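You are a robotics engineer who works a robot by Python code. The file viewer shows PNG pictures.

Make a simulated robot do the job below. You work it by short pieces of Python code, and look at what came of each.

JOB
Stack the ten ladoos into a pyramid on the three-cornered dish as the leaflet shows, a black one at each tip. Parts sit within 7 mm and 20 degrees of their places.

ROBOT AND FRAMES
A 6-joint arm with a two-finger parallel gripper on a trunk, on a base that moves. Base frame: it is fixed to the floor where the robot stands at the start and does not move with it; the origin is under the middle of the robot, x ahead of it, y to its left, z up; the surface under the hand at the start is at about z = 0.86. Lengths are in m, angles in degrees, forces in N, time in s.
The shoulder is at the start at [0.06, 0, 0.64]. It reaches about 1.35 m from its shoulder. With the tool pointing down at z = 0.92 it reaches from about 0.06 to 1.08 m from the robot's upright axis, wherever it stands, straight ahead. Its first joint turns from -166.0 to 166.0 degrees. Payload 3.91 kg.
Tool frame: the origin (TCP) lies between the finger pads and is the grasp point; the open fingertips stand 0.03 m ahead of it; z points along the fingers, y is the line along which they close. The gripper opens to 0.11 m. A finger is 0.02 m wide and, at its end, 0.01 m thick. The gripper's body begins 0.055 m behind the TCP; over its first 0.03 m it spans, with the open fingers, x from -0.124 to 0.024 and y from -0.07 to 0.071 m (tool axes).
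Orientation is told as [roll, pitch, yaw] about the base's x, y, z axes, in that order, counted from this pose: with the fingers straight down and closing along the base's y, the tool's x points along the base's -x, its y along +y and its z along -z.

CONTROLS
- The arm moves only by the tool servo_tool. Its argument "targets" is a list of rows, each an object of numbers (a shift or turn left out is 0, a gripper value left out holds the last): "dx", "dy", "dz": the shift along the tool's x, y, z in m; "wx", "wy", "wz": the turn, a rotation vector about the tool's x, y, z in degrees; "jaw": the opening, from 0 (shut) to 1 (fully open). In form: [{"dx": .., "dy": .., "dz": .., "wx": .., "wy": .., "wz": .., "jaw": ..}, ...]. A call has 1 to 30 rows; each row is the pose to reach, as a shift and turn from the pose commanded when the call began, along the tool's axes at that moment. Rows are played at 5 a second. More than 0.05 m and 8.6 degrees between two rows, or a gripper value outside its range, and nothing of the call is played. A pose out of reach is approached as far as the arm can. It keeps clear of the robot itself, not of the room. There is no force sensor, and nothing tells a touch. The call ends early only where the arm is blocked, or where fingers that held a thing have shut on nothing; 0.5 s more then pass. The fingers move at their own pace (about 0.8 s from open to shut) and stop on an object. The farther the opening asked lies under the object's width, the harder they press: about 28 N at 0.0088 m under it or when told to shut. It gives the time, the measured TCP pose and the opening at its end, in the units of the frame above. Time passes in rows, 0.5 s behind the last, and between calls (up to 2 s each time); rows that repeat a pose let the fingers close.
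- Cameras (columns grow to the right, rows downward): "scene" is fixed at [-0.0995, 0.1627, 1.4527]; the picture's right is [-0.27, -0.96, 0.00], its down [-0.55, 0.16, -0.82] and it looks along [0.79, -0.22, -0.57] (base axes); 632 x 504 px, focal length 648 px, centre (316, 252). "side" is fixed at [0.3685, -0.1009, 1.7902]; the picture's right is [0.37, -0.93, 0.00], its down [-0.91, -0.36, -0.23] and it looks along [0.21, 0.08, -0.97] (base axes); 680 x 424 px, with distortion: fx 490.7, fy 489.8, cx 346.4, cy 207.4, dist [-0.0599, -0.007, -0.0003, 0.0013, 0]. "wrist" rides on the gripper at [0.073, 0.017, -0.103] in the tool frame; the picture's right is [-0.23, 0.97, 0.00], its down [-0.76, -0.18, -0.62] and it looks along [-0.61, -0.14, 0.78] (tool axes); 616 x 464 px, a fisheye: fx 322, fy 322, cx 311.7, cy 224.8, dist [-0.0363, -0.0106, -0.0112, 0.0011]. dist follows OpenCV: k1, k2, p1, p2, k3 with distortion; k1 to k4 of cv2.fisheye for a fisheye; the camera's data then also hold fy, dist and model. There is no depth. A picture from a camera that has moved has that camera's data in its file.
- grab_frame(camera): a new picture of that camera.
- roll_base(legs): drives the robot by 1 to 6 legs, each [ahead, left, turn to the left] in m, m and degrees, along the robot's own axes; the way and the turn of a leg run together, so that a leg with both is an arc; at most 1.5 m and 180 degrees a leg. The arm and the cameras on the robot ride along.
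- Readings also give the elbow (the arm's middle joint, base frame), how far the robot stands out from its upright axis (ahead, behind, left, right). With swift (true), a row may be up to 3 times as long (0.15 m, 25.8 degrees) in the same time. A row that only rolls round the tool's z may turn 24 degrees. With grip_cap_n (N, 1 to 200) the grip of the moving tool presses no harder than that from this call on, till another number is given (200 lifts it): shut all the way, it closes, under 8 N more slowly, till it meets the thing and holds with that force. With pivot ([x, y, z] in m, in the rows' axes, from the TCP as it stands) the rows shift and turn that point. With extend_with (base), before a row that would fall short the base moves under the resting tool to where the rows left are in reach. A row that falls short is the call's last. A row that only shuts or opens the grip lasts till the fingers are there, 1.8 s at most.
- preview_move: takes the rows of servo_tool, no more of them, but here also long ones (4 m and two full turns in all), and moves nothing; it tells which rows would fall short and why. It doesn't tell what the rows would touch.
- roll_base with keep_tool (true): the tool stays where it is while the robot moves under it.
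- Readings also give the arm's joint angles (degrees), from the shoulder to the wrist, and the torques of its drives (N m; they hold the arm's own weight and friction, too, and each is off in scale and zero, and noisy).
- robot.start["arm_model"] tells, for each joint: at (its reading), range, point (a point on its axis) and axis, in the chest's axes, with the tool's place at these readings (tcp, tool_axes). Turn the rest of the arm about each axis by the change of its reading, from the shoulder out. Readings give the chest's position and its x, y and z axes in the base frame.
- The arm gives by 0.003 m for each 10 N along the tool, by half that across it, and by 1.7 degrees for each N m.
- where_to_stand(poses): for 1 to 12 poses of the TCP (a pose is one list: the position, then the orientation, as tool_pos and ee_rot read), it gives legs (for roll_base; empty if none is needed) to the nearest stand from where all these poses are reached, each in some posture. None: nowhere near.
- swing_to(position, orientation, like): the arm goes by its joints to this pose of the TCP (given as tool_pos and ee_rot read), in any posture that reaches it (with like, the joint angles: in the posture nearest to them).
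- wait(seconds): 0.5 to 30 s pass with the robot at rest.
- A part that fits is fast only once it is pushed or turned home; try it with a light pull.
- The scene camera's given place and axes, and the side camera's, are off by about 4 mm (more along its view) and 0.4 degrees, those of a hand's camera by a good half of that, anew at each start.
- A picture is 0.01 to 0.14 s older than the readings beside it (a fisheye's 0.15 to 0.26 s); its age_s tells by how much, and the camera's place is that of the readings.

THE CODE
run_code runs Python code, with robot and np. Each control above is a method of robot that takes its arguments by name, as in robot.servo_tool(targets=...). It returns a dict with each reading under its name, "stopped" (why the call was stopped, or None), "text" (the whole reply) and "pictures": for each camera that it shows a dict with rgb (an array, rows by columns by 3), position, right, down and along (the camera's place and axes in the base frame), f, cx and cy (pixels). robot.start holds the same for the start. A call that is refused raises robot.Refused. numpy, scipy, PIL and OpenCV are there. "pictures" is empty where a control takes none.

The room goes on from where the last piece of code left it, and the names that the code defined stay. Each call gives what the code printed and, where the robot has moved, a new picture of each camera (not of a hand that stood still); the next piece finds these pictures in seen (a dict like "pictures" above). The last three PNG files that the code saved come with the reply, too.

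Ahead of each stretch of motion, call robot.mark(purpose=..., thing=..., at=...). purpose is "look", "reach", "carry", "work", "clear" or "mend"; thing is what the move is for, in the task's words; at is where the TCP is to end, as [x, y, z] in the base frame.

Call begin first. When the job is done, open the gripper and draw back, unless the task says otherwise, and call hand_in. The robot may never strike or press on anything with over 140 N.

Request:
begin()

```text
The code runs in /workdir/runs/start0.
clock: 0.0
tool_pos: [0.4985, -0.3519, 1.0557]
ee_rot: [0.1, 0.0, -0.1]
width: 0.1098
joint angles: [38.7, -3.4, 0.0, 95.3, 0.0, 88.0, -38.7]
joint torques: [-3.24, -21.2, -0.07, -20.02, 0.31, -0.23, 0.37]
elbow: [0.0678, -0.0053, 1.236]
robot x, y, heading: [-0.0031, 0.0007, -0.1]
stands out: [0.624, 0.305, 0.305, 0.421]
chest position: [0.0613, -0.0003, 0.6399]
chest axes: [[1.0, 0.0, -0.0023], [0.0, 1.0, 0.0011], [0.0023, -0.0011, 1.0]]
at 0 s; pictures: scene, wrist, side
```

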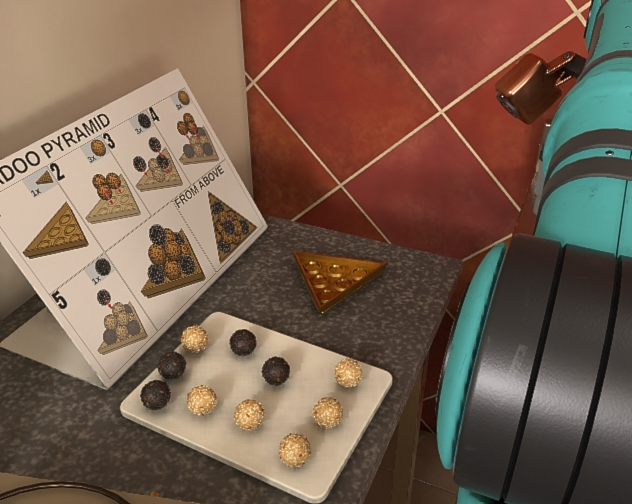

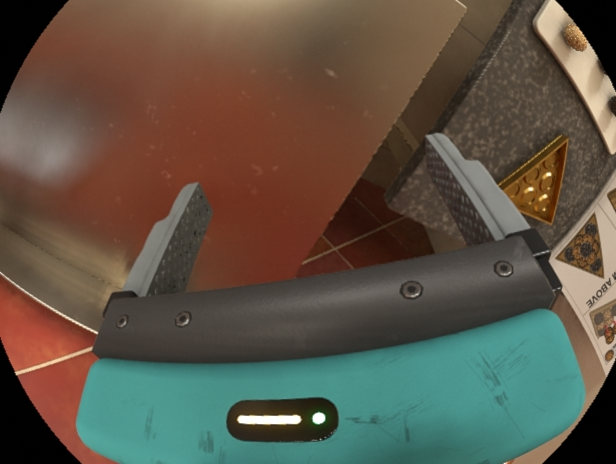

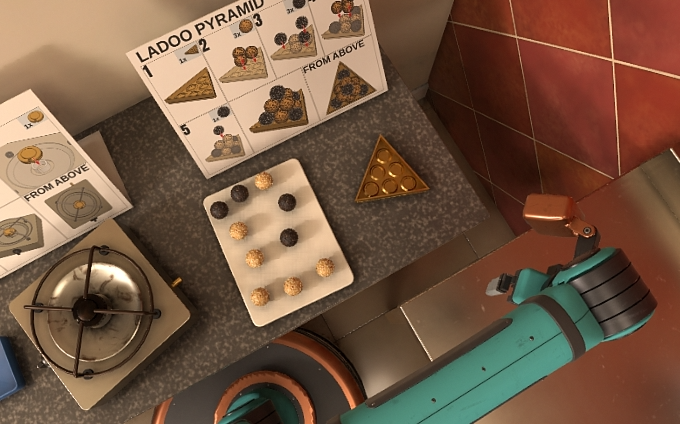

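```python
from PIL import Image
import cv2, json
print({k:v for k,v in robot.start.items() if k not in ('pictures',)})
P=robot.start['pictures']
for k,v in P.items():
    print(k,{a:b for a,b in v.items() if a!='rgb'})
def crop(img,box,s,name):
    im=Image.fromarray(img).crop(box); im=im.resize((im.width*s,im.height*s),Image.LANCZOS); im.save(name)
crop(P['scene']['rgb'],(0,60,280,390),4,'a.png')
crop(P['side']['rgb'],(120,0,400,180),5,'b.png')
crop(P['side']['rgb'],(190,120,440,340),5,'c.png')
```

```text
{'stopped': None, 'text': 'clock: 0.0\ntool_pos: [0.4985, -0.3519, 1.0557]\nee_rot: [0.1, 0.0, -0.1]\nwidth: 0.1098\njoint angles: [38.7, -3.4, 0.0, 95.3, 0.0, 88.0, -38.7]\njoint torques: [-3.24, -21.2, -0.07, -20.02, 0.31, -0.23, 0.37]\nelbow: [0.0678, -0.0053, 1.236]\nrobot x, y, heading: [-0.0031, 0.0007, -0.1]\nstands out: [0.624, 0.305, 0.305, 0.421]\nchest position: [0.0613, -0.0003, 0.6399]\nchest axes: [[1.0, 0.0, -0.0023], [0.0, 1.0, 0.0011], [0.0023, -0.0011, 1.0]]', 'clock': 0.0, 'tool_pos': [0.4985, -0.3519, 1.0557], 'ee_rot': [0.1, 0.0, -0.1], 'width': 0.1098, 'joint angles': [38.7, -3.4, 0.0, 95.3, 0.0, 88.0, -38.7], 'joint torques': [-3.24, -21.2, -0.07, -20.02, 0.31, -0.23, 0.37], 'elbow': [0.0678, -0.0053, 1.236], 'robot x, y, heading': [-0.0031, 0.0007, -0.1], 'stands out': [0.624, 0.305, 0.305, 0.421], 'chest position': [0.0613, -0.0003, 0.6399], 'chest axes': [[1.0, 0.0, -0.0023], [0.0, 1.0, 0.0011], [0.0023, -0.0011, 1.0]], 'arm_model': {'at': [38.75, -3.41, 0.0, 95.35, 0.04, 88.0, -38.74], 'range': [[-164.0, 164.0], [-84.0, 118.0], [0.0, 0.0], [2.0, 147.0], [-164.0, 164.0], [-115.0, 115.0], [-172.0, 172.0]], 'point': [[-0.0012, 0.0005, -0.1493], [-0.0015, 0.0007, 0.0007], [-0.0102, 0.0075, 0.1782], [0.0056, -0.0054, 0.5952], [0.1432, -0.1159, 0.636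], [0.4332, -0.3487, 0.6244], [0.4335, -0.3488, 0.5544]], 'axis': [[0.0023, -0.0011, -1.0], [0.6259, 0.7799, 0.0006], [0.0, 0.0, 0.0], [0.6259, 0.7799, 0.0006], [0.7795, -0.6256, -0.0312], [0.6259, 0.7799, 0.0013], [0.0038, -0.0013, -1.0]], 'slides': [False, False, False, False, False, False, False], 'tcp': [0.434, -0.3489, 0.4194], 'tool_axes': [[-1.0, 0.0001, -0.0038], [0.0001, 1.0, -0.0013], [0.0038, -0.0013, -1.0]]}}
scene {'position': array([-0.0995,  0.1627,  1.4527]), 'right': array([-0.2715, -0.9624,  0.    ]), 'down': array([-0.5519,  0.1557, -0.8193]), 'along': array([ 0.7885, -0.2225, -0.5734]), 'f': 647.8, 'cx': 316.0, 'cy': 252.0, 'age_s': 0.114}
wrist {'position': array([ 0.4254, -0.3349,  1.1565]), 'right': array([0.2276, 0.9737, 0.0016]), 'down': array([ 0.7625, -0.1793,  0.6217]), 'along': array([ 0.6057, -0.1403, -0.7832]), 'f': 322.0, 'cx': 311.7, 'cy': 224.8, 'fy': 322.0, 'dist': array([-0.0363, -0.0106, -0.0112,  0.0011]), 'model': 'fisheye', 'age_s': 0.237}
side {'position': array([ 0.3685, -0.1009,  1.7902]), 'right': array([ 0.3657, -0.9307,  0.    ]), 'down': array([-0.9056, -0.3558, -0.231 ]), 'along': array([ 0.215 ,  0.0845, -0.973 ]), 'f': 490.7, 'cx': 346.4, 'cy': 207.4, 'fy': 489.8, 'dist': array([-0.0599, -0.007 , -0.0003,  0.0013,  0.    ]), 'model': 'radial', 'age_s': 0.106}
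at 0 s; pictures: a.png, b.png, c.png
```

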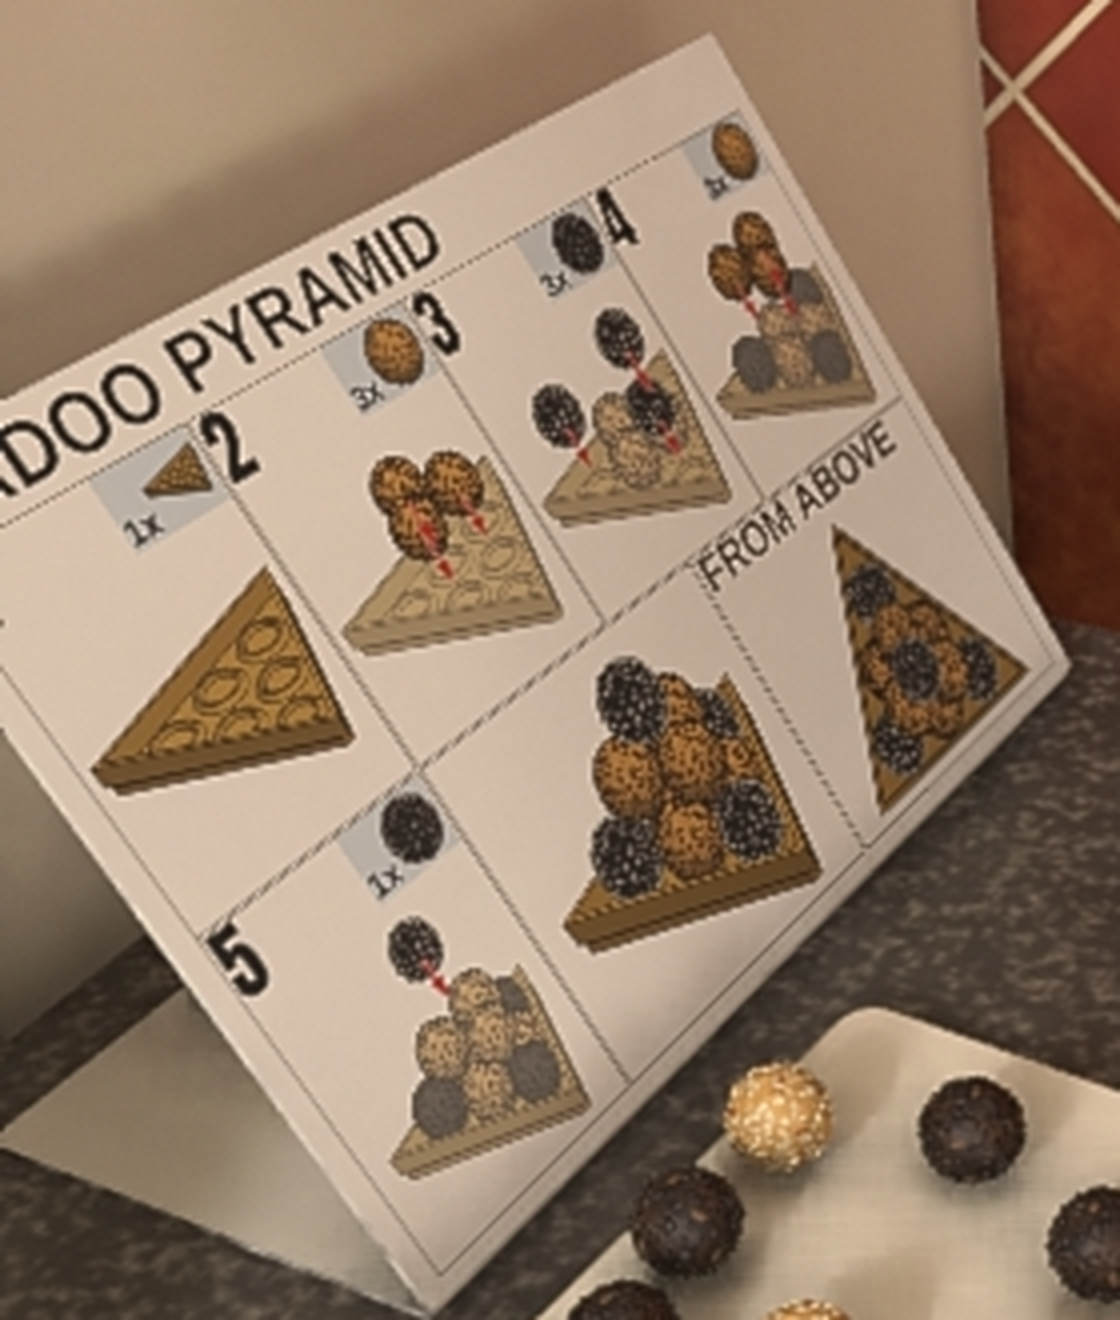

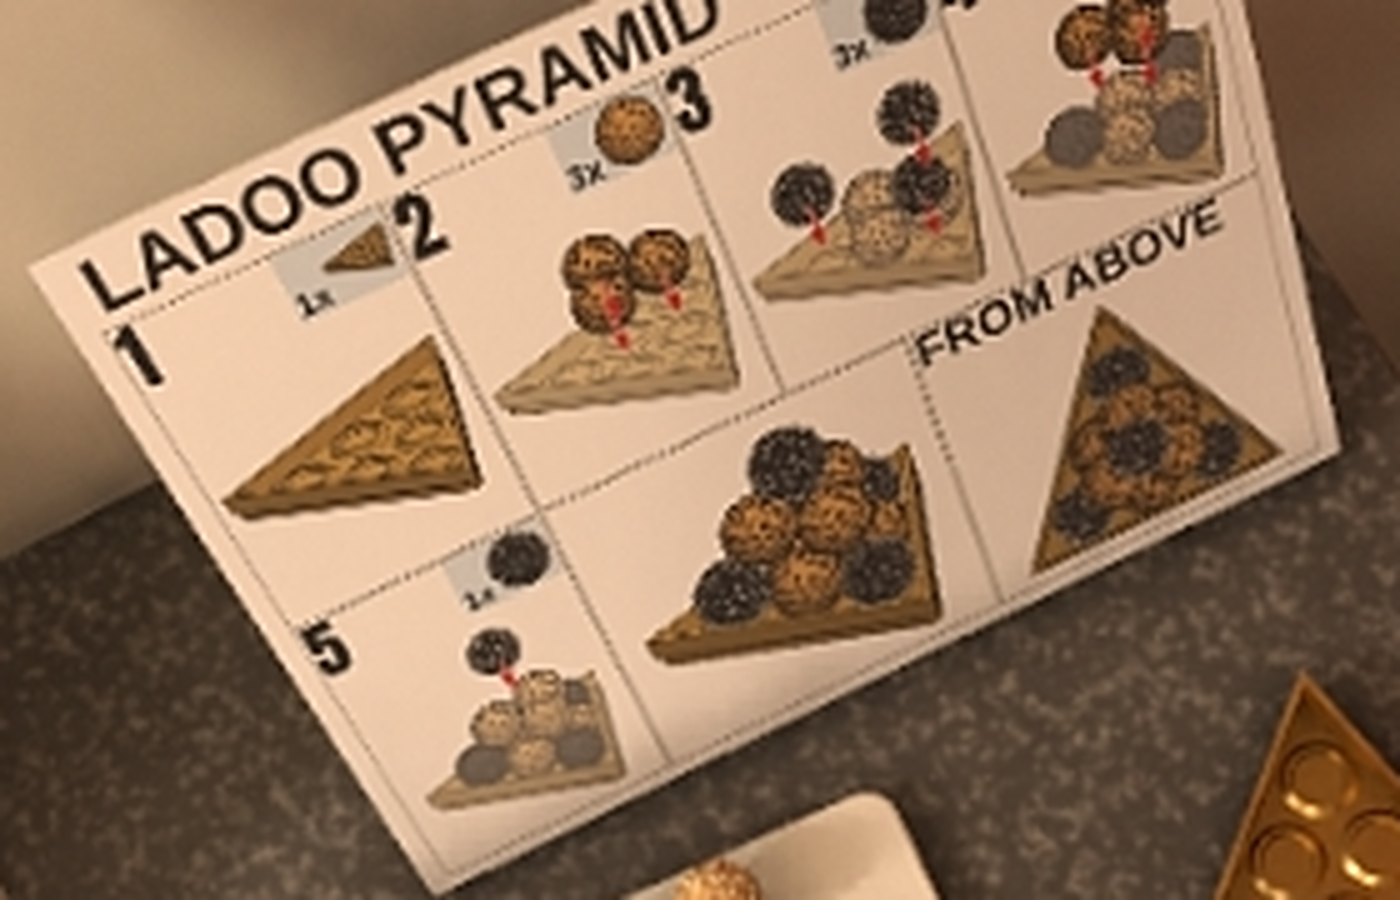

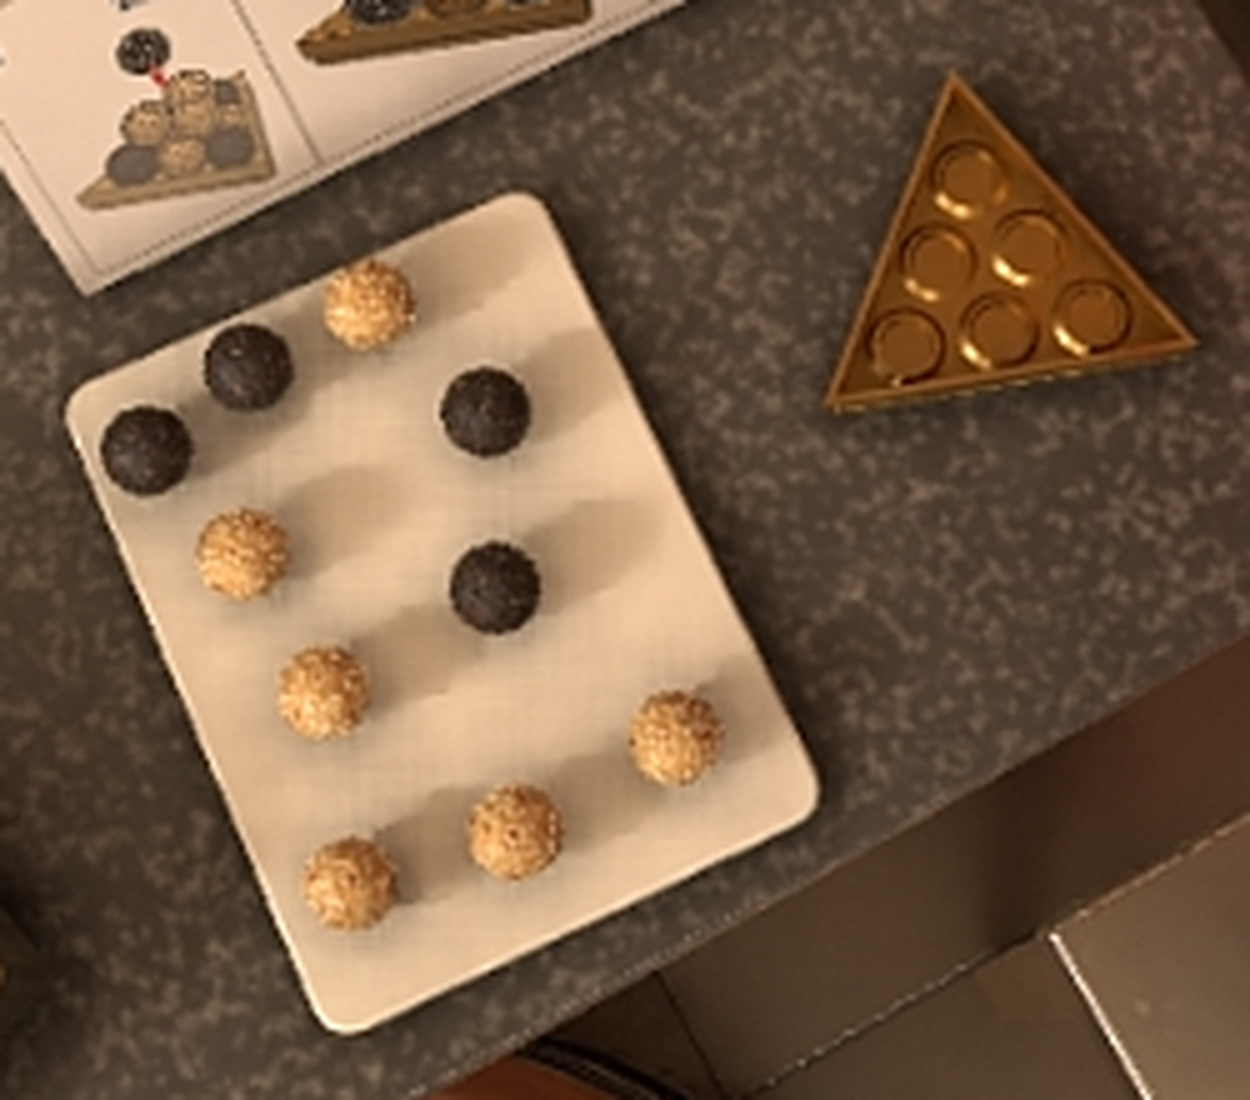

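```python
from scipy.optimize import least_squares
from scipy.spatial.transform import Rotation as Rot
def Rcam(c):
    R=np.array([c['right'],c['down'],c['along']],float)
    u,s,vt=np.linalg.svd(R); return u@vt
def Kof(c): return np.array([[c['f'],0,c['cx']],[0,c.get('fy',c['f']),c['cy']],[0,0,1.]])
def ray(c,uv):
    uv=np.array(uv,float).reshape(-1,1,2); K=Kof(c)
    if c.get('model')=='fisheye': n=cv2.fisheye.undistortPoints(uv,K,np.array(c['dist'],float))
    elif 'dist' in c: n=cv2.undistortPoints(uv,K,np.array(c['dist'],float))
    else: n=cv2.undistortPoints(uv,K,None)
    n=n.reshape(-1,2); d=np.c_[n,np.ones(len(n))]@Rcam(c)
    d/=np.linalg.norm(d,axis=1)[:,None]
    return d if len(d)>1 else d[0]
def proj(c,X):
    X=np.array(X,float).reshape(-1,3); Y=(X-c['position'])@Rcam(c).T; K=Kof(c)
    if c.get('model')=='fisheye':
        r=np.hypot(Y[:,0],Y[:,1]); th=np.arctan2(r,Y[:,2]); k=c['dist']
        td=th*(1+k[0]*th**2+k[1]*th**4+k[2]*th**6+k[3]*th**8)
        p=np.c_[K[0,0]*td*Y[:,0]/r+K[0,2],K[1,1]*td*Y[:,1]/r+K[1,2]]
    else:
        p=cv2.projectPoints(Y,np.zeros(3),np.zeros(3),K,np.array(c['dist'],float) if 'dist' in c else None)[0].reshape(-1,2)
    return p if len(p)>1 else p[0]
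def tri(obs):
    A=np.zeros((3,3));b=np.zeros(3)
    for c,uv in obs:
        d=ray(c,uv);M=np.eye(3)-np.outer(d,d);A+=M;b+=M@c['position']
    X=np.linalg.solve(A,b)
    return X,[np.round(proj(c,X)-uv,2) for c,uv in obs]
def onz(c,uv,z):
    d=ray(c,uv); return c['position']+d*(z-c['position'][2])/d[2]
def avg(cam,n=6):
    fr=[robot.grab_frame(camera=cam)['pictures'][cam] for i in range(n)]
    c=dict(fr[-1]); c['rgb']=np.mean([f['rgb'].astype(float) for f in fr],0).round().astype(np.uint8); return c
S=avg('scene');D=avg('side');W0=avg('wrist')
print(S['position'],D['position'],S['along'],D['along'])
crop(S['rgb'],(110,300,400,504),5,'a.png')
crop(S['rgb'],(280,235,400,325),10,'b.png')
crop(D['rgb'],(345,125,440,215),12,'c.png')
```

```text
[-0.0995  0.1627  1.4527] [ 0.3685 -0.1009  1.7902] [ 0.7885 -0.2225 -0.5734] [ 0.215   0.0845 -0.973 ]
at 0 s; pictures: a.png, b.png, c.png
```

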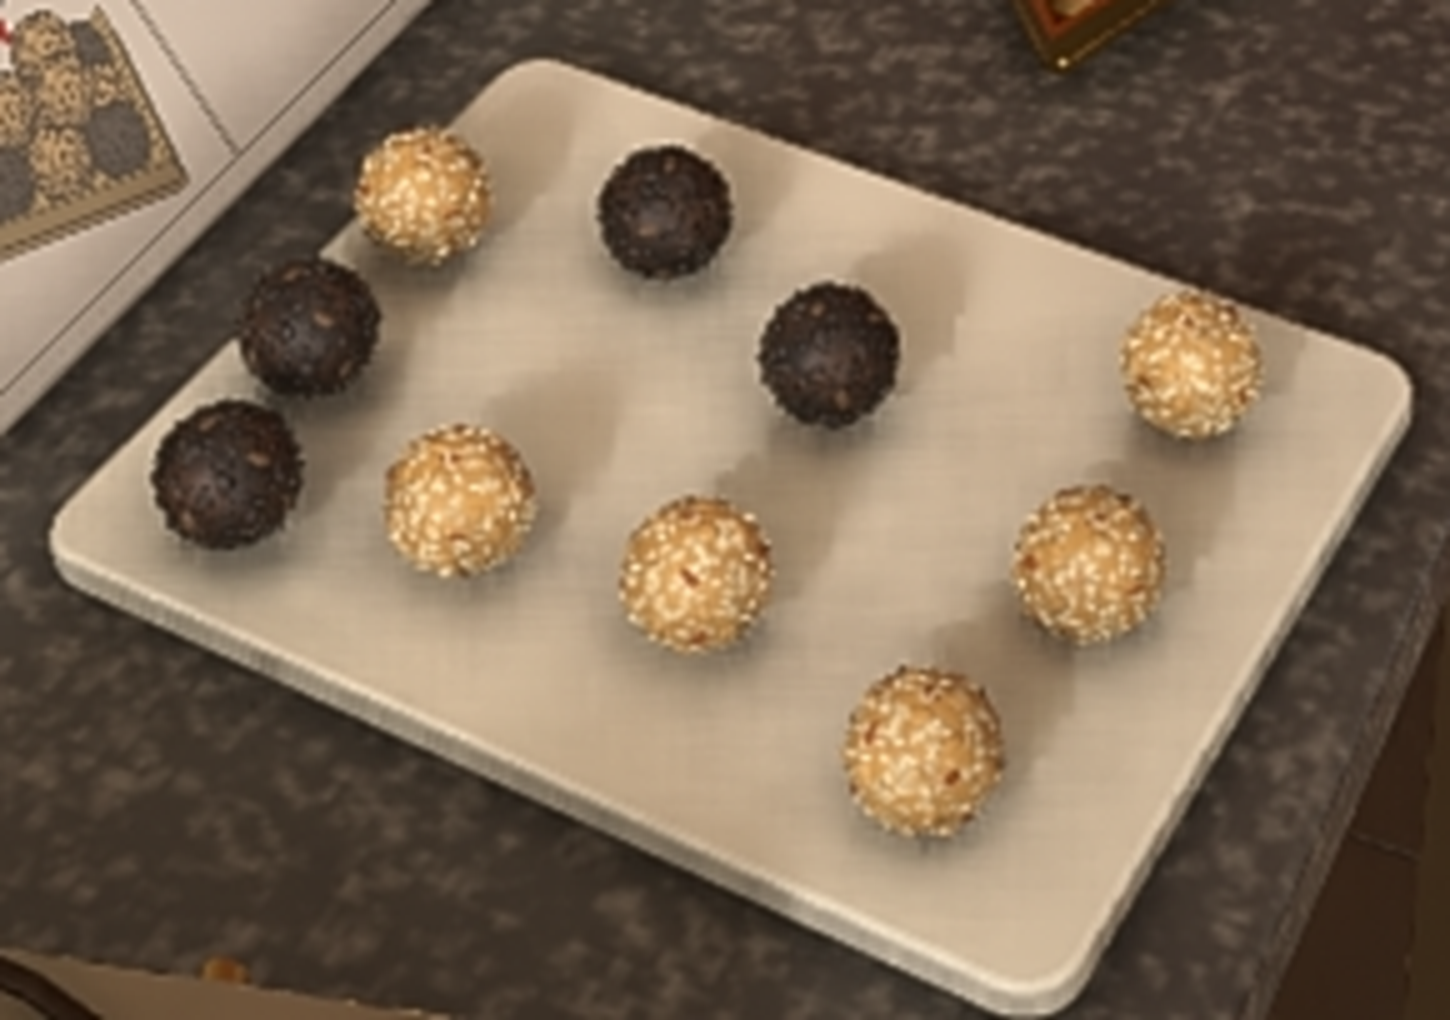

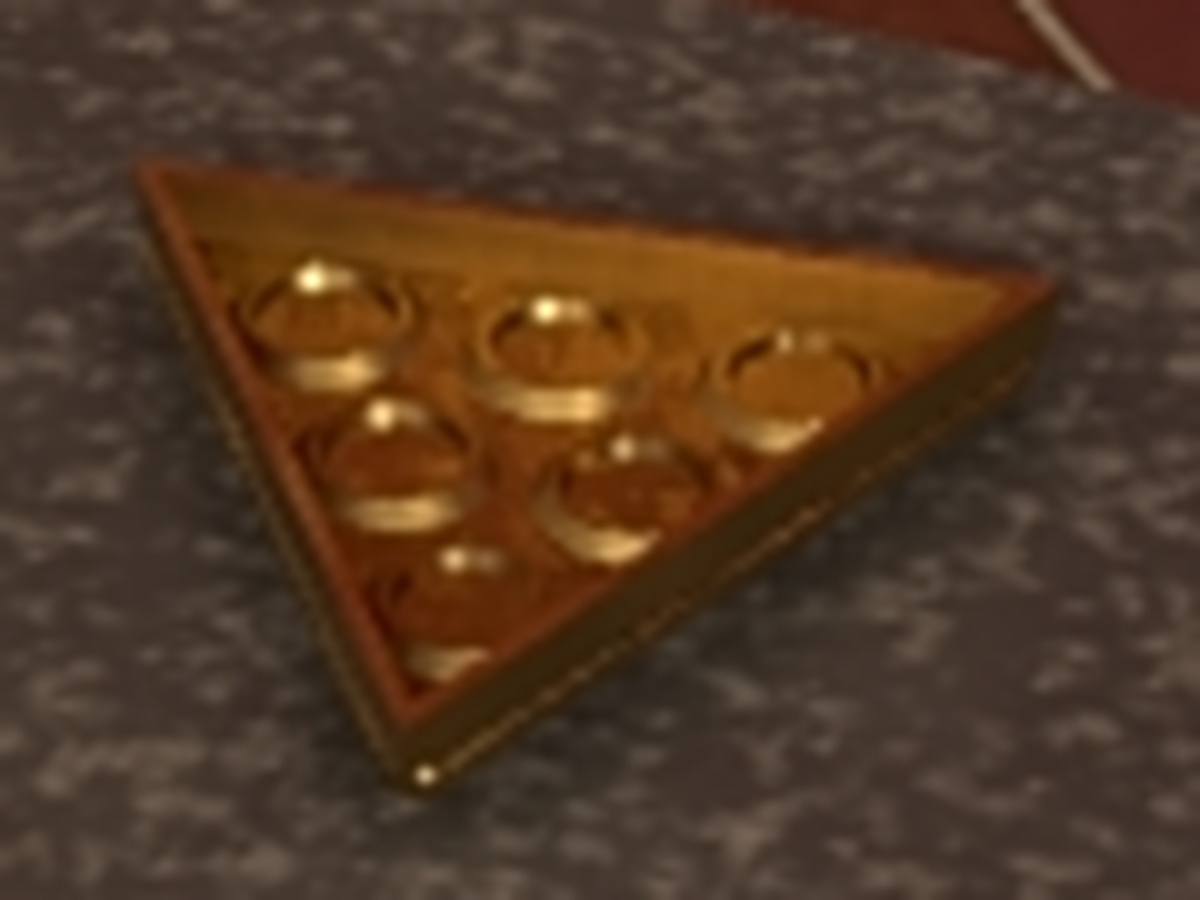

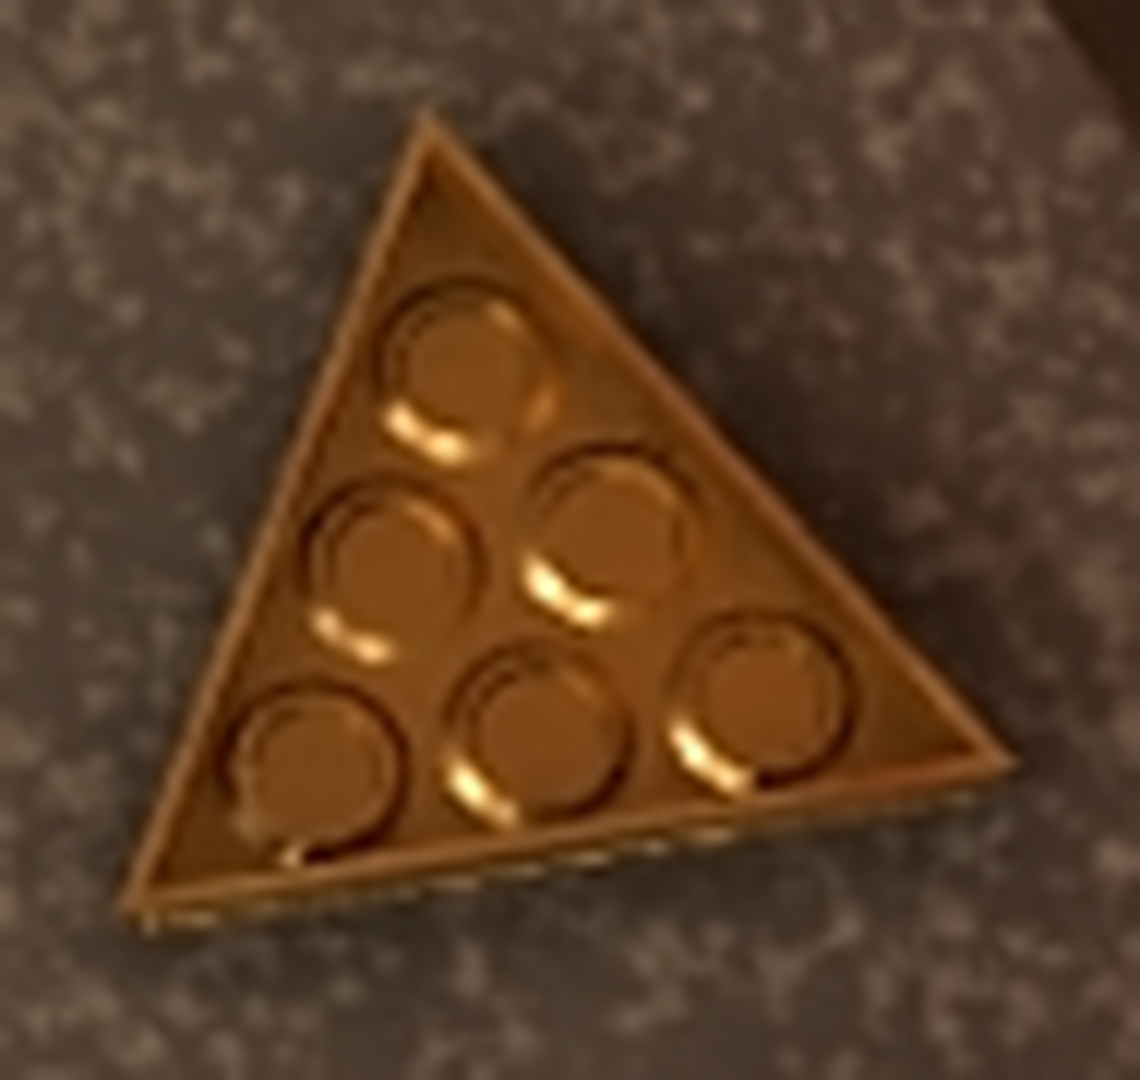

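```python
sc={'g1':(424,196),'k1':(309,328),'k2':(227,474),'k3':(665,212),'k4':(829,355),'g2':(460,500),'g3':(696,574),'g4':(924,752),'g5':(1089,565),'g6':(1191,366)}
sd={'g1':(369,304),'k1':(248,367),'k2':(146,451),'k3':(485,411),'k4':(495,588),'g2':(242,554),'g3':(323,692),'g4':(350,883),'g5':(516,832),'g6':(676,738)}
uvS={k:np.array(v)/5+[110,300] for k,v in sc.items()}
uvD={k:np.array(v)/5+[190,120] for k,v in sd.items()}
ds={'A':(132,155),'B':(405,735),'C':(1065,283),'sA':(328,322),'sAB':(395,460),'sB':(465,610),'sBC':(628,497),'sC':(795,384),'sAC':(560,353)}
dd={'A':(426,106),'B':(120,912),'C':(1020,765),'sA':(465,370),'sAB':(391,568),'sB':(316,772),'sBC':(540,734),'sC':(764,698),'sAC':(613,533)}
for k in ds: uvS[k]=np.array(ds[k])/10+[280,235]; uvD[k]=np.array(dd[k])/12+[345,125]
X0={}
for k in uvS:
    X,e=tri([(S,uvS[k]),(D,uvD[k])]);X0[k]=X;print(k,X.round(4),e)
for a,b in [('A','B'),('B','C'),('A','C'),('sA','sB'),('sB','sC'),('sA','sC'),('sAB','sBC'),('sAB','sAC')]: print(a,b,np.linalg.norm(X0[a]-X0[b]))
print('diam',142/5/647.8*np.linalg.norm(X0['k4']-S['position']),92/5/490.7*np.linalg.norm(X0['k4']-D['position']))
# leaflet corners
for n,a,b in [('BL',(108,388),(207.6,179)),('BR',(268,226),(388,90))]:
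    print(n,tri([(S,np.array(a)),(D,np.array(b))]))
crop(W0['rgb'],(416,0,616,260),5,'a.png')
```

```text
g1 [0.5627 0.1474 0.8629] [array([-2.66, -0.71]), array([1.39, 1.24])]
k1 [0.5219 0.1817 0.8624] [array([-2.76, -0.72]), array([1.4, 1.2])]
k2 [0.4764 0.2051 0.8632] [array([-2.59, -0.66]), array([1.27, 1.06])]
k3 [0.5391 0.0872 0.8633] [array([-3.04, -0.77]), array([1.54, 1.47])]
k4 [0.4761 0.0567 0.863 ] [array([-2.92, -0.69]), array([1.39, 1.4 ])]
g2 [0.4526 0.1525 0.8638] [array([-3.07, -0.76]), array([1.46, 1.32])]
g3 [0.4152 0.1022 0.8631] [array([-2.95, -0.7 ]), array([1.34, 1.3 ])]
g4 [0.3528 0.0636 0.8622] [array([-3.58, -0.83]), array([1.49, 1.58])]
g5 [0.3932 0.0132 0.8629] [array([-3.22, -0.72]), array([1.38, 1.53])]
g6 [ 0.4479 -0.0296  0.8629] [array([-3.18, -0.68]), array([1.44, 1.61])]
A [ 0.7427 -0.0319  0.8527] [array([-2.73, -0.68]), array([1.57, 1.59])]
B [ 0.5923 -0.0346  0.851 ] [array([-3.11, -0.71]), array([1.6 , 1.69])]
C [ 0.6694 -0.1646  0.852 ] [array([-3.29, -0.63]), array([1.78, 1.97])]
sA [ 0.7046 -0.0541  0.8416] [array([-2.88, -0.68]), array([1.6 , 1.66])]
sAB [ 0.6671 -0.0546  0.8414] [array([-2.86, -0.66]), array([1.55, 1.62])]
sB [ 0.6295 -0.0551  0.8406] [array([-2.71, -0.61]), array([1.43, 1.51])]
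sBC [ 0.6496 -0.0875  0.8401] [array([-2.52, -0.54]), array([1.35, 1.44])]
sC [ 0.6686 -0.1207  0.8414] [array([-2.74, -0.57]), array([1.48, 1.6 ])]
sAC [ 0.6865 -0.0873  0.8416] [array([-2.83, -0.63]), array([1.55, 1.64])]
A B 0.15048470838170758
B C 0.15120038715031034
A C 0.1516069444004723
sA sB 0.07510578653417394
sB sC 0.07632601847677993
sA sC 0.07564796658087838
sAB sBC 0.037263563607793614
sAB sAC 0.03803676850071461
diam 0.03642632135820121 0.03549693867084675
BL (array([0.53032467, 0.26399081, 0.83658763]), [array([-2.24, -0.58]), array([1.13, 0.89])])
BR (array([ 0.84668824, -0.01151035,  0.83960957]), [array([-2.89, -0.79]), array([1.75, 1.76])])
at 0 s; pictures: a.png
```

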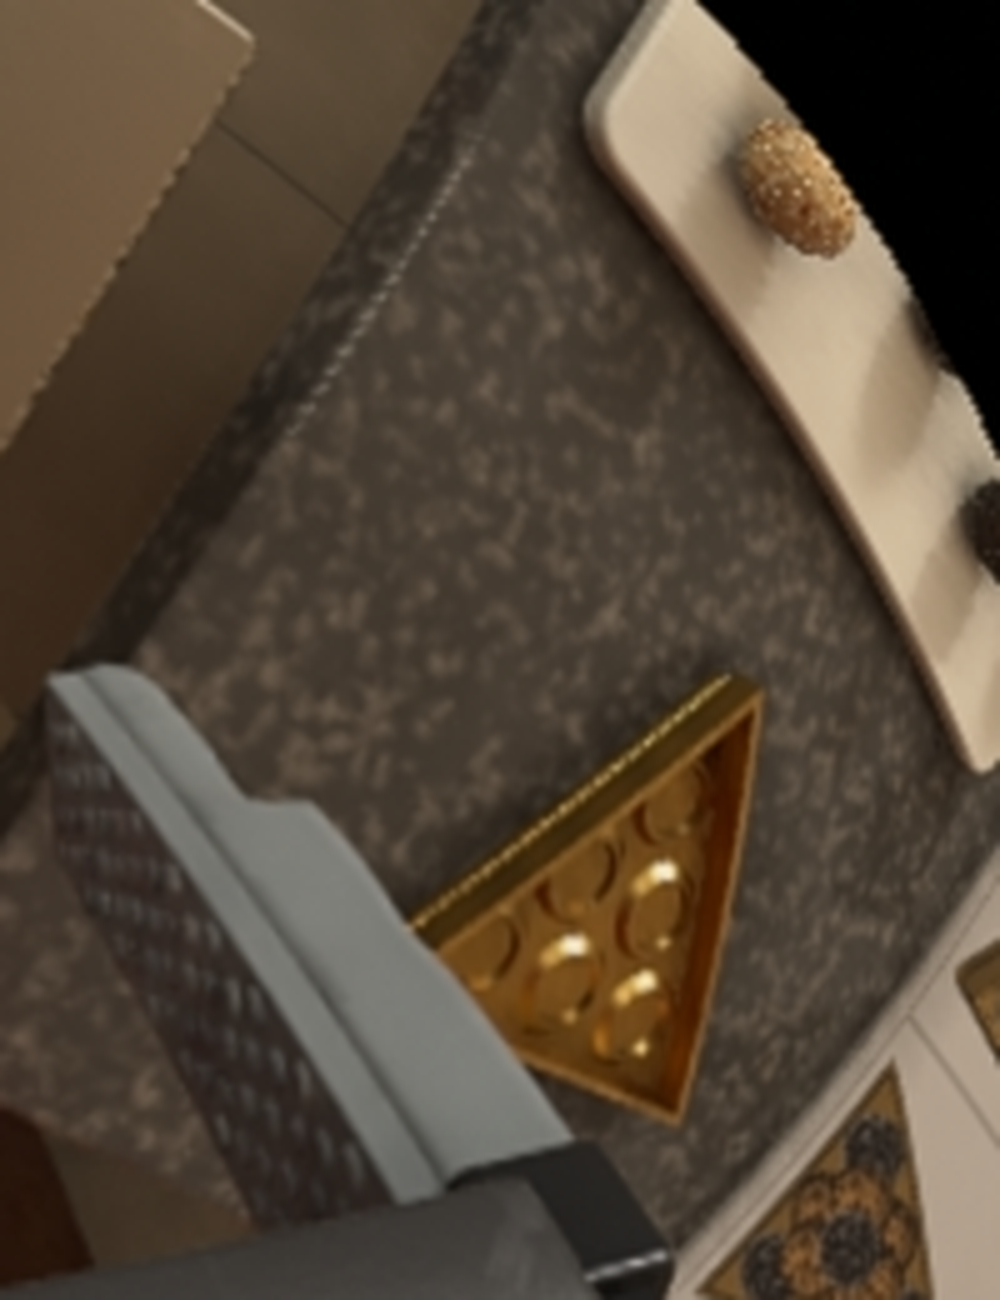

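```python
r=robot.grab_frame(camera='wrist'); print(r['text']); print({a:b for a,b in r['pictures']['wrist'].items() if a!='rgb'})
R0=np.diag([-1.,1,-1])
def Rtool(rpy): return Rot.from_euler('xyz',rpy,degrees=True).as_matrix()@R0
Rt=Rtool(robot.start['ee_rot']);pt=np.array(robot.start['tool_pos'])
print(Rt.T@(W0['position']-pt), Rcam(W0)@Rt)
Wn={'position':np.array([0.073,0.017,-0.103]),'f':322.,'fy':322.,'cx':311.7,'cy':224.8,'dist':W0['dist'],'model':'fisheye'}
M=Rcam(W0)@Rt; Wn['right'],Wn['down'],Wn['along']=M
def show(c,box,s,name,pts=(),lines=(),img=None):
    im=Image.fromarray(c['rgb'] if img is None else img).crop(box); im=np.array(im.resize((im.width*s,im.height*s),Image.BICUBIC))
    for X in pts:
        p=(proj(c,X)-box[:2])*s; cv2.drawMarker(im,(int(p[0]),int(p[1])),(0,255,0),cv2.MARKER_CROSS,9,1)
    for L in lines:
        p=(proj(c,L)-box[:2])*s; cv2.polylines(im,[p.round().astype(np.int32)],False,(0,255,255),1,cv2.LINE_AA)
    Image.fromarray(im).save(name)
pts=[[x,y,z] for x in(-.01,.01) for y in(-.055,.055) for z in(0.03,0.0,-.03)]
show(Wn,(90,160,240,320),7,'a.png',pts,img=W0['rgb'])
show(Wn,(400,115,560,275),7,'b.png',pts,img=W0['rgb'])
# leaflet top-left from side: lies square to the bottom edge
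BL=np.array([0.5303,0.264,0.8366]);BR=np.array([0.8467,-0.0115,0.8396]);e=(BR-BL)/np.linalg.norm(BR-BL)
d=ray(D,(125.6,53));t=((BL-D['position'])@e)/(d@e);TL=D['position']+t*d;print('TL',TL)
d=ray(S,(177.5,68));t=((BR-S['position'])@e)/(d@e);TR=S['position']+t*d;print('TR',TR)
print('counter corner',tri([(S,np.array([462,260.])),(D,np.array([494,214.]))]))
for uv in [(405,80),(380,42),(675,150),(600,190),(400,305)]: print(uv,onz(D,uv,0.836 if uv[1]<100 else 0.86))
crop(D['rgb'],(340,0,680,424),3,'c.png')
```

```text
taken
{'position': array([ 0.4254, -0.3349,  1.1565]), 'right': array([0.2276, 0.9737, 0.0016]), 'down': array([ 0.7625, -0.1793,  0.6217]), 'along': array([ 0.6057, -0.1403, -0.7832]), 'f': 322.0, 'cx': 311.7, 'cy': 224.8, 'fy': 322.0, 'dist': array([-0.0363, -0.0106, -0.0112,  0.0011]), 'model': 'fisheye', 'age_s': 0.237}
[ 0.07312956  0.01704829 -0.1007704 ] [[-2.25930809e-01  9.74143348e-01  8.85382564e-05]
 [-7.62765559e-01 -1.76849914e-01 -6.22023158e-01]
 [-6.05924064e-01 -1.40601729e-01  7.82998840e-01]]
TL [0.62652695 0.37743084 1.10459584]
TR [0.94091006 0.0995252  1.09939283]
counter corner (array([ 0.67570532, -0.30331954,  0.82645205]), [array([-2.44, -0.34]), array([1.31, 1.51])])
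(405, 80) [ 0.8864931  -0.03200617  0.836     ]
(380, 42) [0.95317931 0.04998761 0.836     ]
(675, 150) [ 0.93556608 -0.60676724  0.86      ]
(600, 190) [ 0.79228713 -0.47799533  0.86      ]
(400, 305) [ 0.4360726  -0.18170919  0.86      ]
at 0 s; pictures: a.png, b.png, c.png
```

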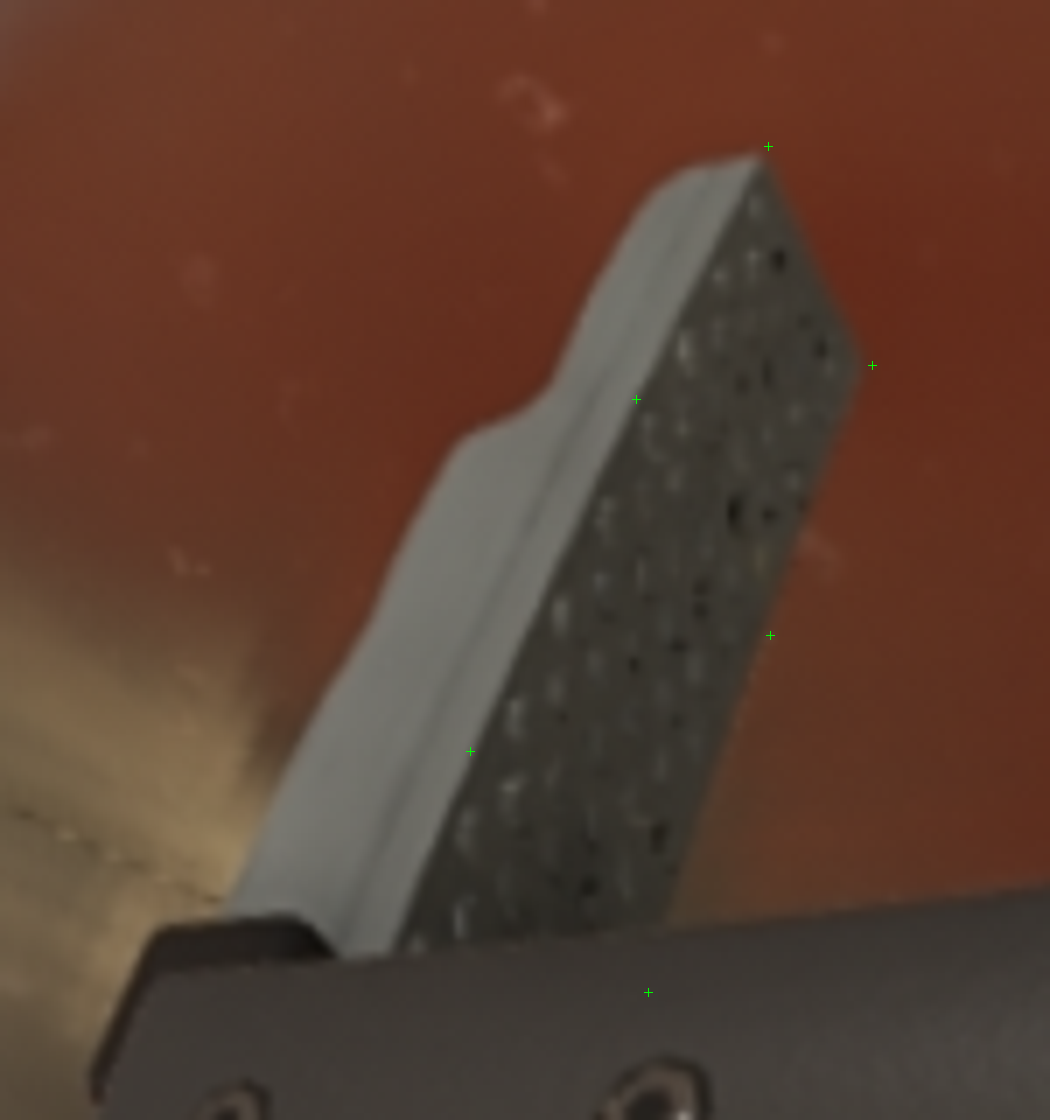

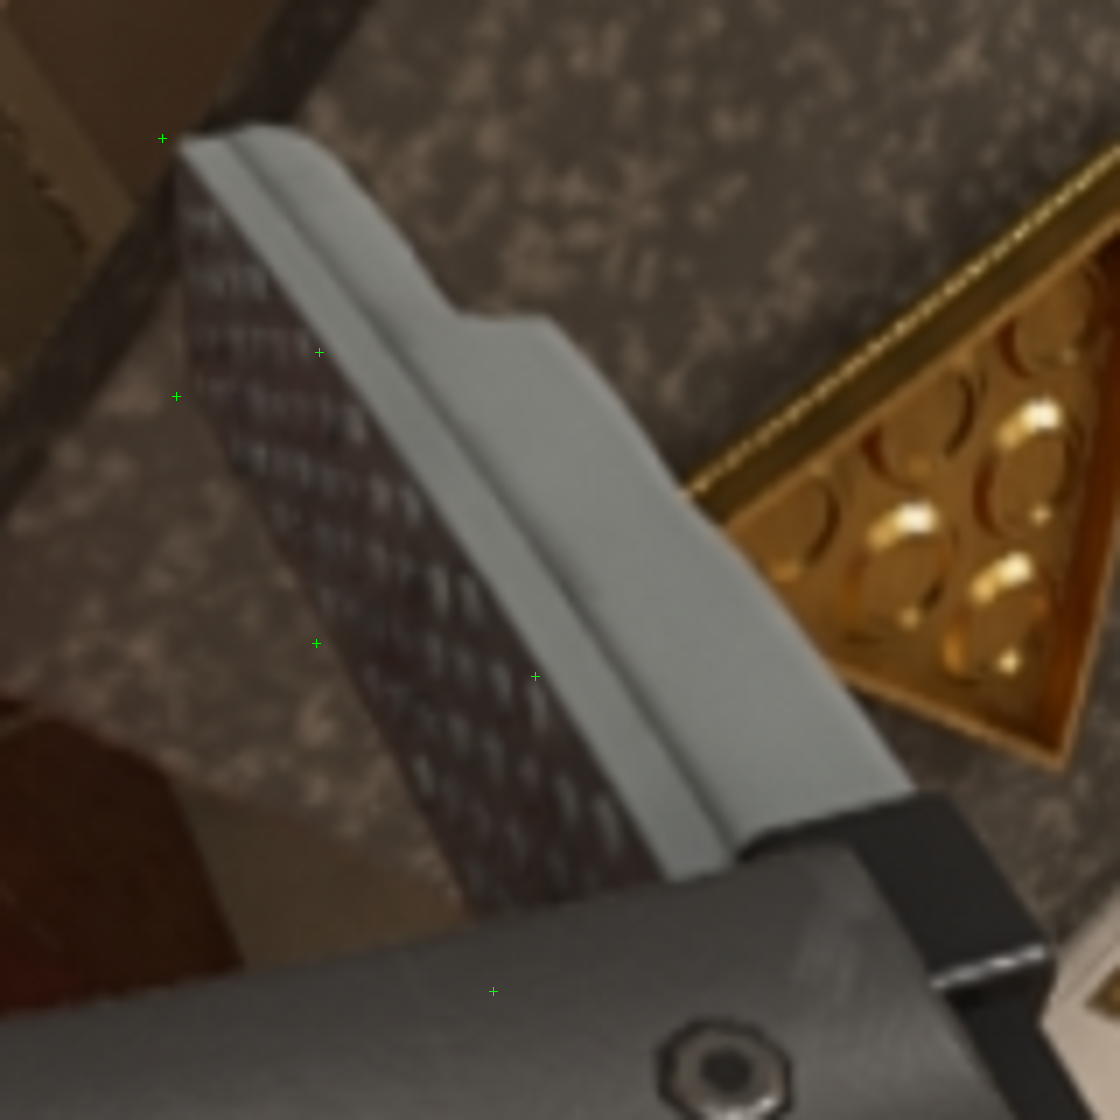

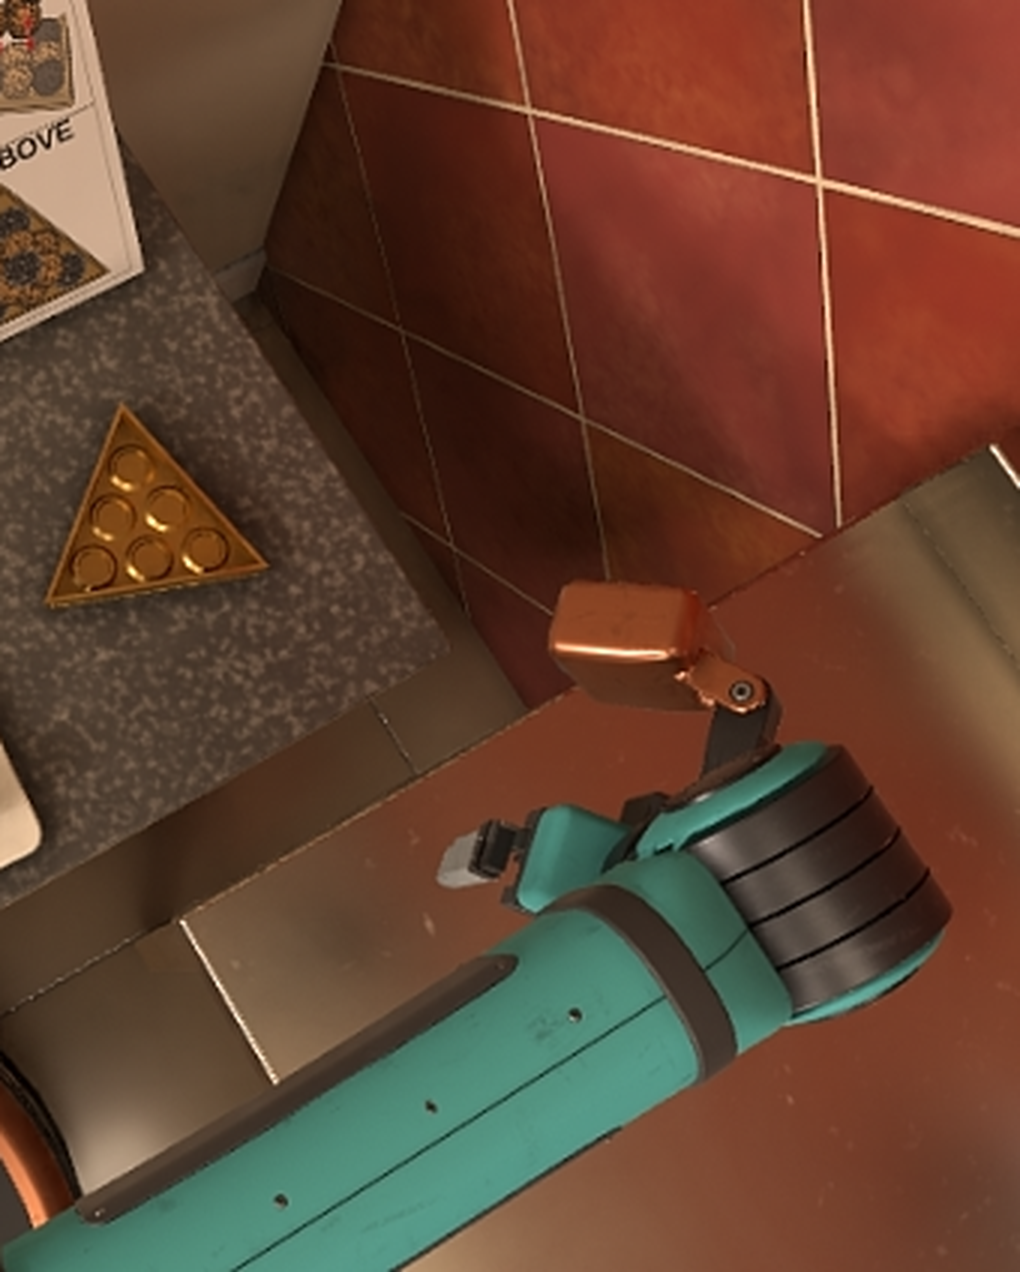

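```python
Xc,e_=tri([(S,np.array([525,88.])),(D,np.array([549,213.]))]);print('copper in tool',Rt.T@(Xc-pt),e_)
nL=np.cross(BR-BL,TL-BL);nL/=np.linalg.norm(nL)
if nL[2]<0:nL=-nL
print(nL)
body=np.array([[x,y,-.055] for x in(-.03,.024) for y in(-.075,.075)]+[[x,y,z] for x in(-.135,) for y in(-.03,.06) for z in(-.055,-.1)]+[[.1,y,-.085] for y in(-.02,.05)]+[[x,y,.03] for x in(-.01,.01) for y in(-.037,.037)])
def Ry(yaw): return Rtool([0,0,yaw])
def leafclear(p,yaw): return (((body@Ry(yaw).T)+p-BL)@nL).min()
def fingclear(p,yaw,others,op=0.052):
    m=1
    for o in others:
        q=Ry(yaw).T@(o-p); dx=max(abs(q[0])-.01,0); dy=max(op/2-abs(q[1]),abs(q[1])-op/2-.011,0); m=min(m,np.hypot(dx,dy)-.018)
    return m
balls=[k for k in sc]
yaws=[-89,-60,-45,-29,-15,0,15,31,45]
print('    ',yaws)
for k in balls+['sA','sAB','sB']:
    p=X0[k].copy();p[2]=0.885
    print(k,[(int(1000*leafclear(p,y)),int(1000*fingclear(p,y,[X0[o] for o in balls if o!=k]))) for y in yaws])

cmd={'p':pt.copy(),'yaw':0.,'jaw':1.}
def mkrows(path):
    Rc=Ry(cmd['yaw']);rows=[]
    for p,yaw,jaw in path:
        d=Rc.T@(np.array(p)-cmd['p'])
        rows.append(dict(dx=float(d[0]),dy=float(d[1]),dz=float(d[2]),wz=float(-(yaw-cmd['yaw'])),jaw=float(jaw)))
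    return rows
LOG=[]
def play(path,**kw):
    r=robot.servo_tool(targets=mkrows(path),**kw)
    cmd['p']=np.array(path[-1][0],float);cmd['yaw']=path[-1][1];cmd['jaw']=path[-1][2]
    LOG.append((cmd['p'].copy(),cmd['yaw'],r['tool_pos'],r['ee_rot'],r['width']))
    print('t',r['clock'],'rows',len(path),'stopped',r['stopped'],'cmd',cmd['p'].round(4),cmd['yaw'],'read-cmd mm',((np.array(r['tool_pos'])-cmd['p'])*1000).round(1),r['ee_rot'],'w',r['width'])
    if r['stopped']: raise RuntimeError(r['text'])
    return r
def sstep(t): t=np.clip(t,0,1); return t*t*(3-2*t)
def arc(p1,yaw1,jaw1=None,up=0.03,down=0.0,ztop=None,vmax=0.22,amax=0.45,vend=0.0,jawspan=(0.2,0.7)):
    """rise straight by up, swing over in a bow, come down straight by down"""
    p0=cmd['p'];yaw0=cmd['yaw'];j0=cmd['jaw'];p1=np.array(p1,float);jaw1=j0 if jaw1 is None else jaw1
    a=p0+[0,0,up];b=p1+[0,0,down]
    zt=max(a[2],b[2])+0.035 if ztop is None else ztop
    c1=np.array([a[0],a[1],zt]);c2=np.array([b[0],b[1],zt])
    t=np.linspace(0,1,400)[:,None]
    B=(1-t)**3*a+3*(1-t)**2*t*c1+3*(1-t)*t*t*c2+t**3*b
    f=sstep(t[:,0])
    Pn=[B];F=[f]
    if up>0: Pn.insert(0,np.linspace(p0,a,60)[:-1]);F.insert(0,np.zeros(59))
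    if down>0: Pn.append(np.linspace(b,p1,60)[1:]);F.append(np.ones(59))
    Pn=np.vstack(Pn);F=np.concatenate(F);Y=yaw0+(yaw1-yaw0)*F
    ds=np.linalg.norm(np.diff(Pn,axis=0),axis=1)+1e-9
    v=np.minimum(vmax,39*ds/(np.abs(np.diff(Y))+1e-9));v=np.r_[0,v];v[-1]=0
    for i in range(1,len(v)): v[i]=min(v[i],np.sqrt(v[i-1]**2+2*amax*0.6*ds[i-1]))
    dec=amax*(0.25 if down>0 else 0.7)
    for i in range(len(v)-2,-1,-1): v[i]=min(v[i],np.sqrt(v[i+1]**2+2*dec*ds[i]))
    T=np.r_[0,np.cumsum(2*ds/(v[1:]+v[:-1]))];n=int(np.ceil(T[-1]/0.2));out=[]
    for tt in np.linspace(0,T[-1],n+1)[1:]:
        ff=np.interp(tt,T,F)
        out.append((np.array([np.interp(tt,T,Pn[:,i]) for i in range(3)]),yaw0+(yaw1-yaw0)*ff,j0 if ff<jawspan[0] else (jaw1 if abs(jaw1-j0)<0.15 else j0+(jaw1-j0)*np.clip((ff-jawspan[0])/(jawspan[1]-jawspan[0]),0,1))))
    return out
def line(p1,n,early=True):
    p0=cmd['p'];p1=np.array(p1,float);out=[]
    for t in np.linspace(0,1,n+1)[1:]:
        p=p0+(p1-p0)*sstep(t)
        if early: p[:2]=p0[:2]+(p1-p0)[:2]*sstep(t*2.2)
        out.append((p,cmd['yaw'],cmd['jaw']))
    return out
path=arc([X0['g6'][0],X0['g6'][1],0.945],15,0.056/0.11,up=0,ztop=1.03)
for q in path: print(q[0].round(3),round(q[1],1),round(q[2],2))
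print(robot.preview_move(targets=mkrows(path))['text'])
```

```text
copper in tool [-0.10176038  0.04475178 -0.09311373] [array([-4.29, -0.18]), array([2.62, 3.02])]
[-0.57679866 -0.65714467  0.48524652]
     [-89, -60, -45, -29, -15, 0, 15, 31, 45]
g1 [(28, 7), (33, 15), (33, 9), (31, 9), (8, 9), (-9, 8), (-19, 3), (-20, -2), (-13, -1)]
k1 [(29, -1), (34, 15), (35, 19), (32, 24), (9, 20), (-8, 12), (-18, 3), (-19, -2), (-12, -5)]
k2 [(40, -1), (45, 7), (45, 1), (43, 2), (20, 1), (2, 2), (-7, 9), (-8, 0), (-1, -5)]
k3 [(81, 14), (86, 14), (87, 9), (84, 9), (62, 9), (43, 8), (33, 14), (32, 23), (40, 31)]
k4 [(138, 14), (142, 14), (143, 13), (141, 18), (118, 25), (100, 33), (90, 25), (89, 20), (96, 20)]
g2 [(88, 19), (93, 7), (94, 1), (91, 2), (68, 1), (50, 2), (40, 9), (39, 19), (47, 26)]
g3 [(143, 19), (148, 7), (148, 7), (146, 7), (123, 6), (105, 12), (95, 21), (94, 20), (101, 20)]
g4 [(204, 19), (209, 18), (210, 17), (207, 19), (184, 24), (166, 15), (156, 9), (155, 9), (163, 9)]
g5 [(214, 19), (219, 36), (219, 37), (217, 31), (194, 24), (176, 15), (166, 9), (165, 9), (172, 9)]
g6 [(211, 19), (215, 36), (216, 35), (214, 34), (191, 35), (173, 27), (163, 18), (162, 13), (169, 13)]
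sA [(79, 166), (84, 180), (84, 189), (82, 185), (59, 176), (41, 169), (31, 163), (30, 161), (37, 162)]
sAB [(101, 142), (105, 158), (106, 163), (104, 154), (81, 146), (63, 139), (53, 135), (52, 134), (59, 135)]
sB [(123, 125), (128, 130), (128, 136), (126, 126), (103, 119), (85, 114), (75, 112), (74, 113), (81, 112)]
[ 0.498 -0.349  1.052] 0.1 1.0
[ 0.496 -0.334  1.046] 0.8 1.0
[ 0.492 -0.308  1.041] 2.0 1.0
[ 0.486 -0.271  1.035] 3.7 0.95
[ 0.479 -0.229  1.029] 5.7 0.82
[ 0.472 -0.186  1.022] 7.7 0.69
[ 0.466 -0.143  1.013] 9.7 0.56
[ 0.459 -0.102  1.002] 11.7 0.51
[ 0.453 -0.063  0.987] 13.5 0.51
[ 0.449 -0.038  0.968] 14.6 0.51
[ 0.448 -0.03   0.951] 15.0 0.51
[ 0.448 -0.03   0.945] 15.0 0.51
every row is in reach
at 0 s; pictures: scene, wrist, side
```

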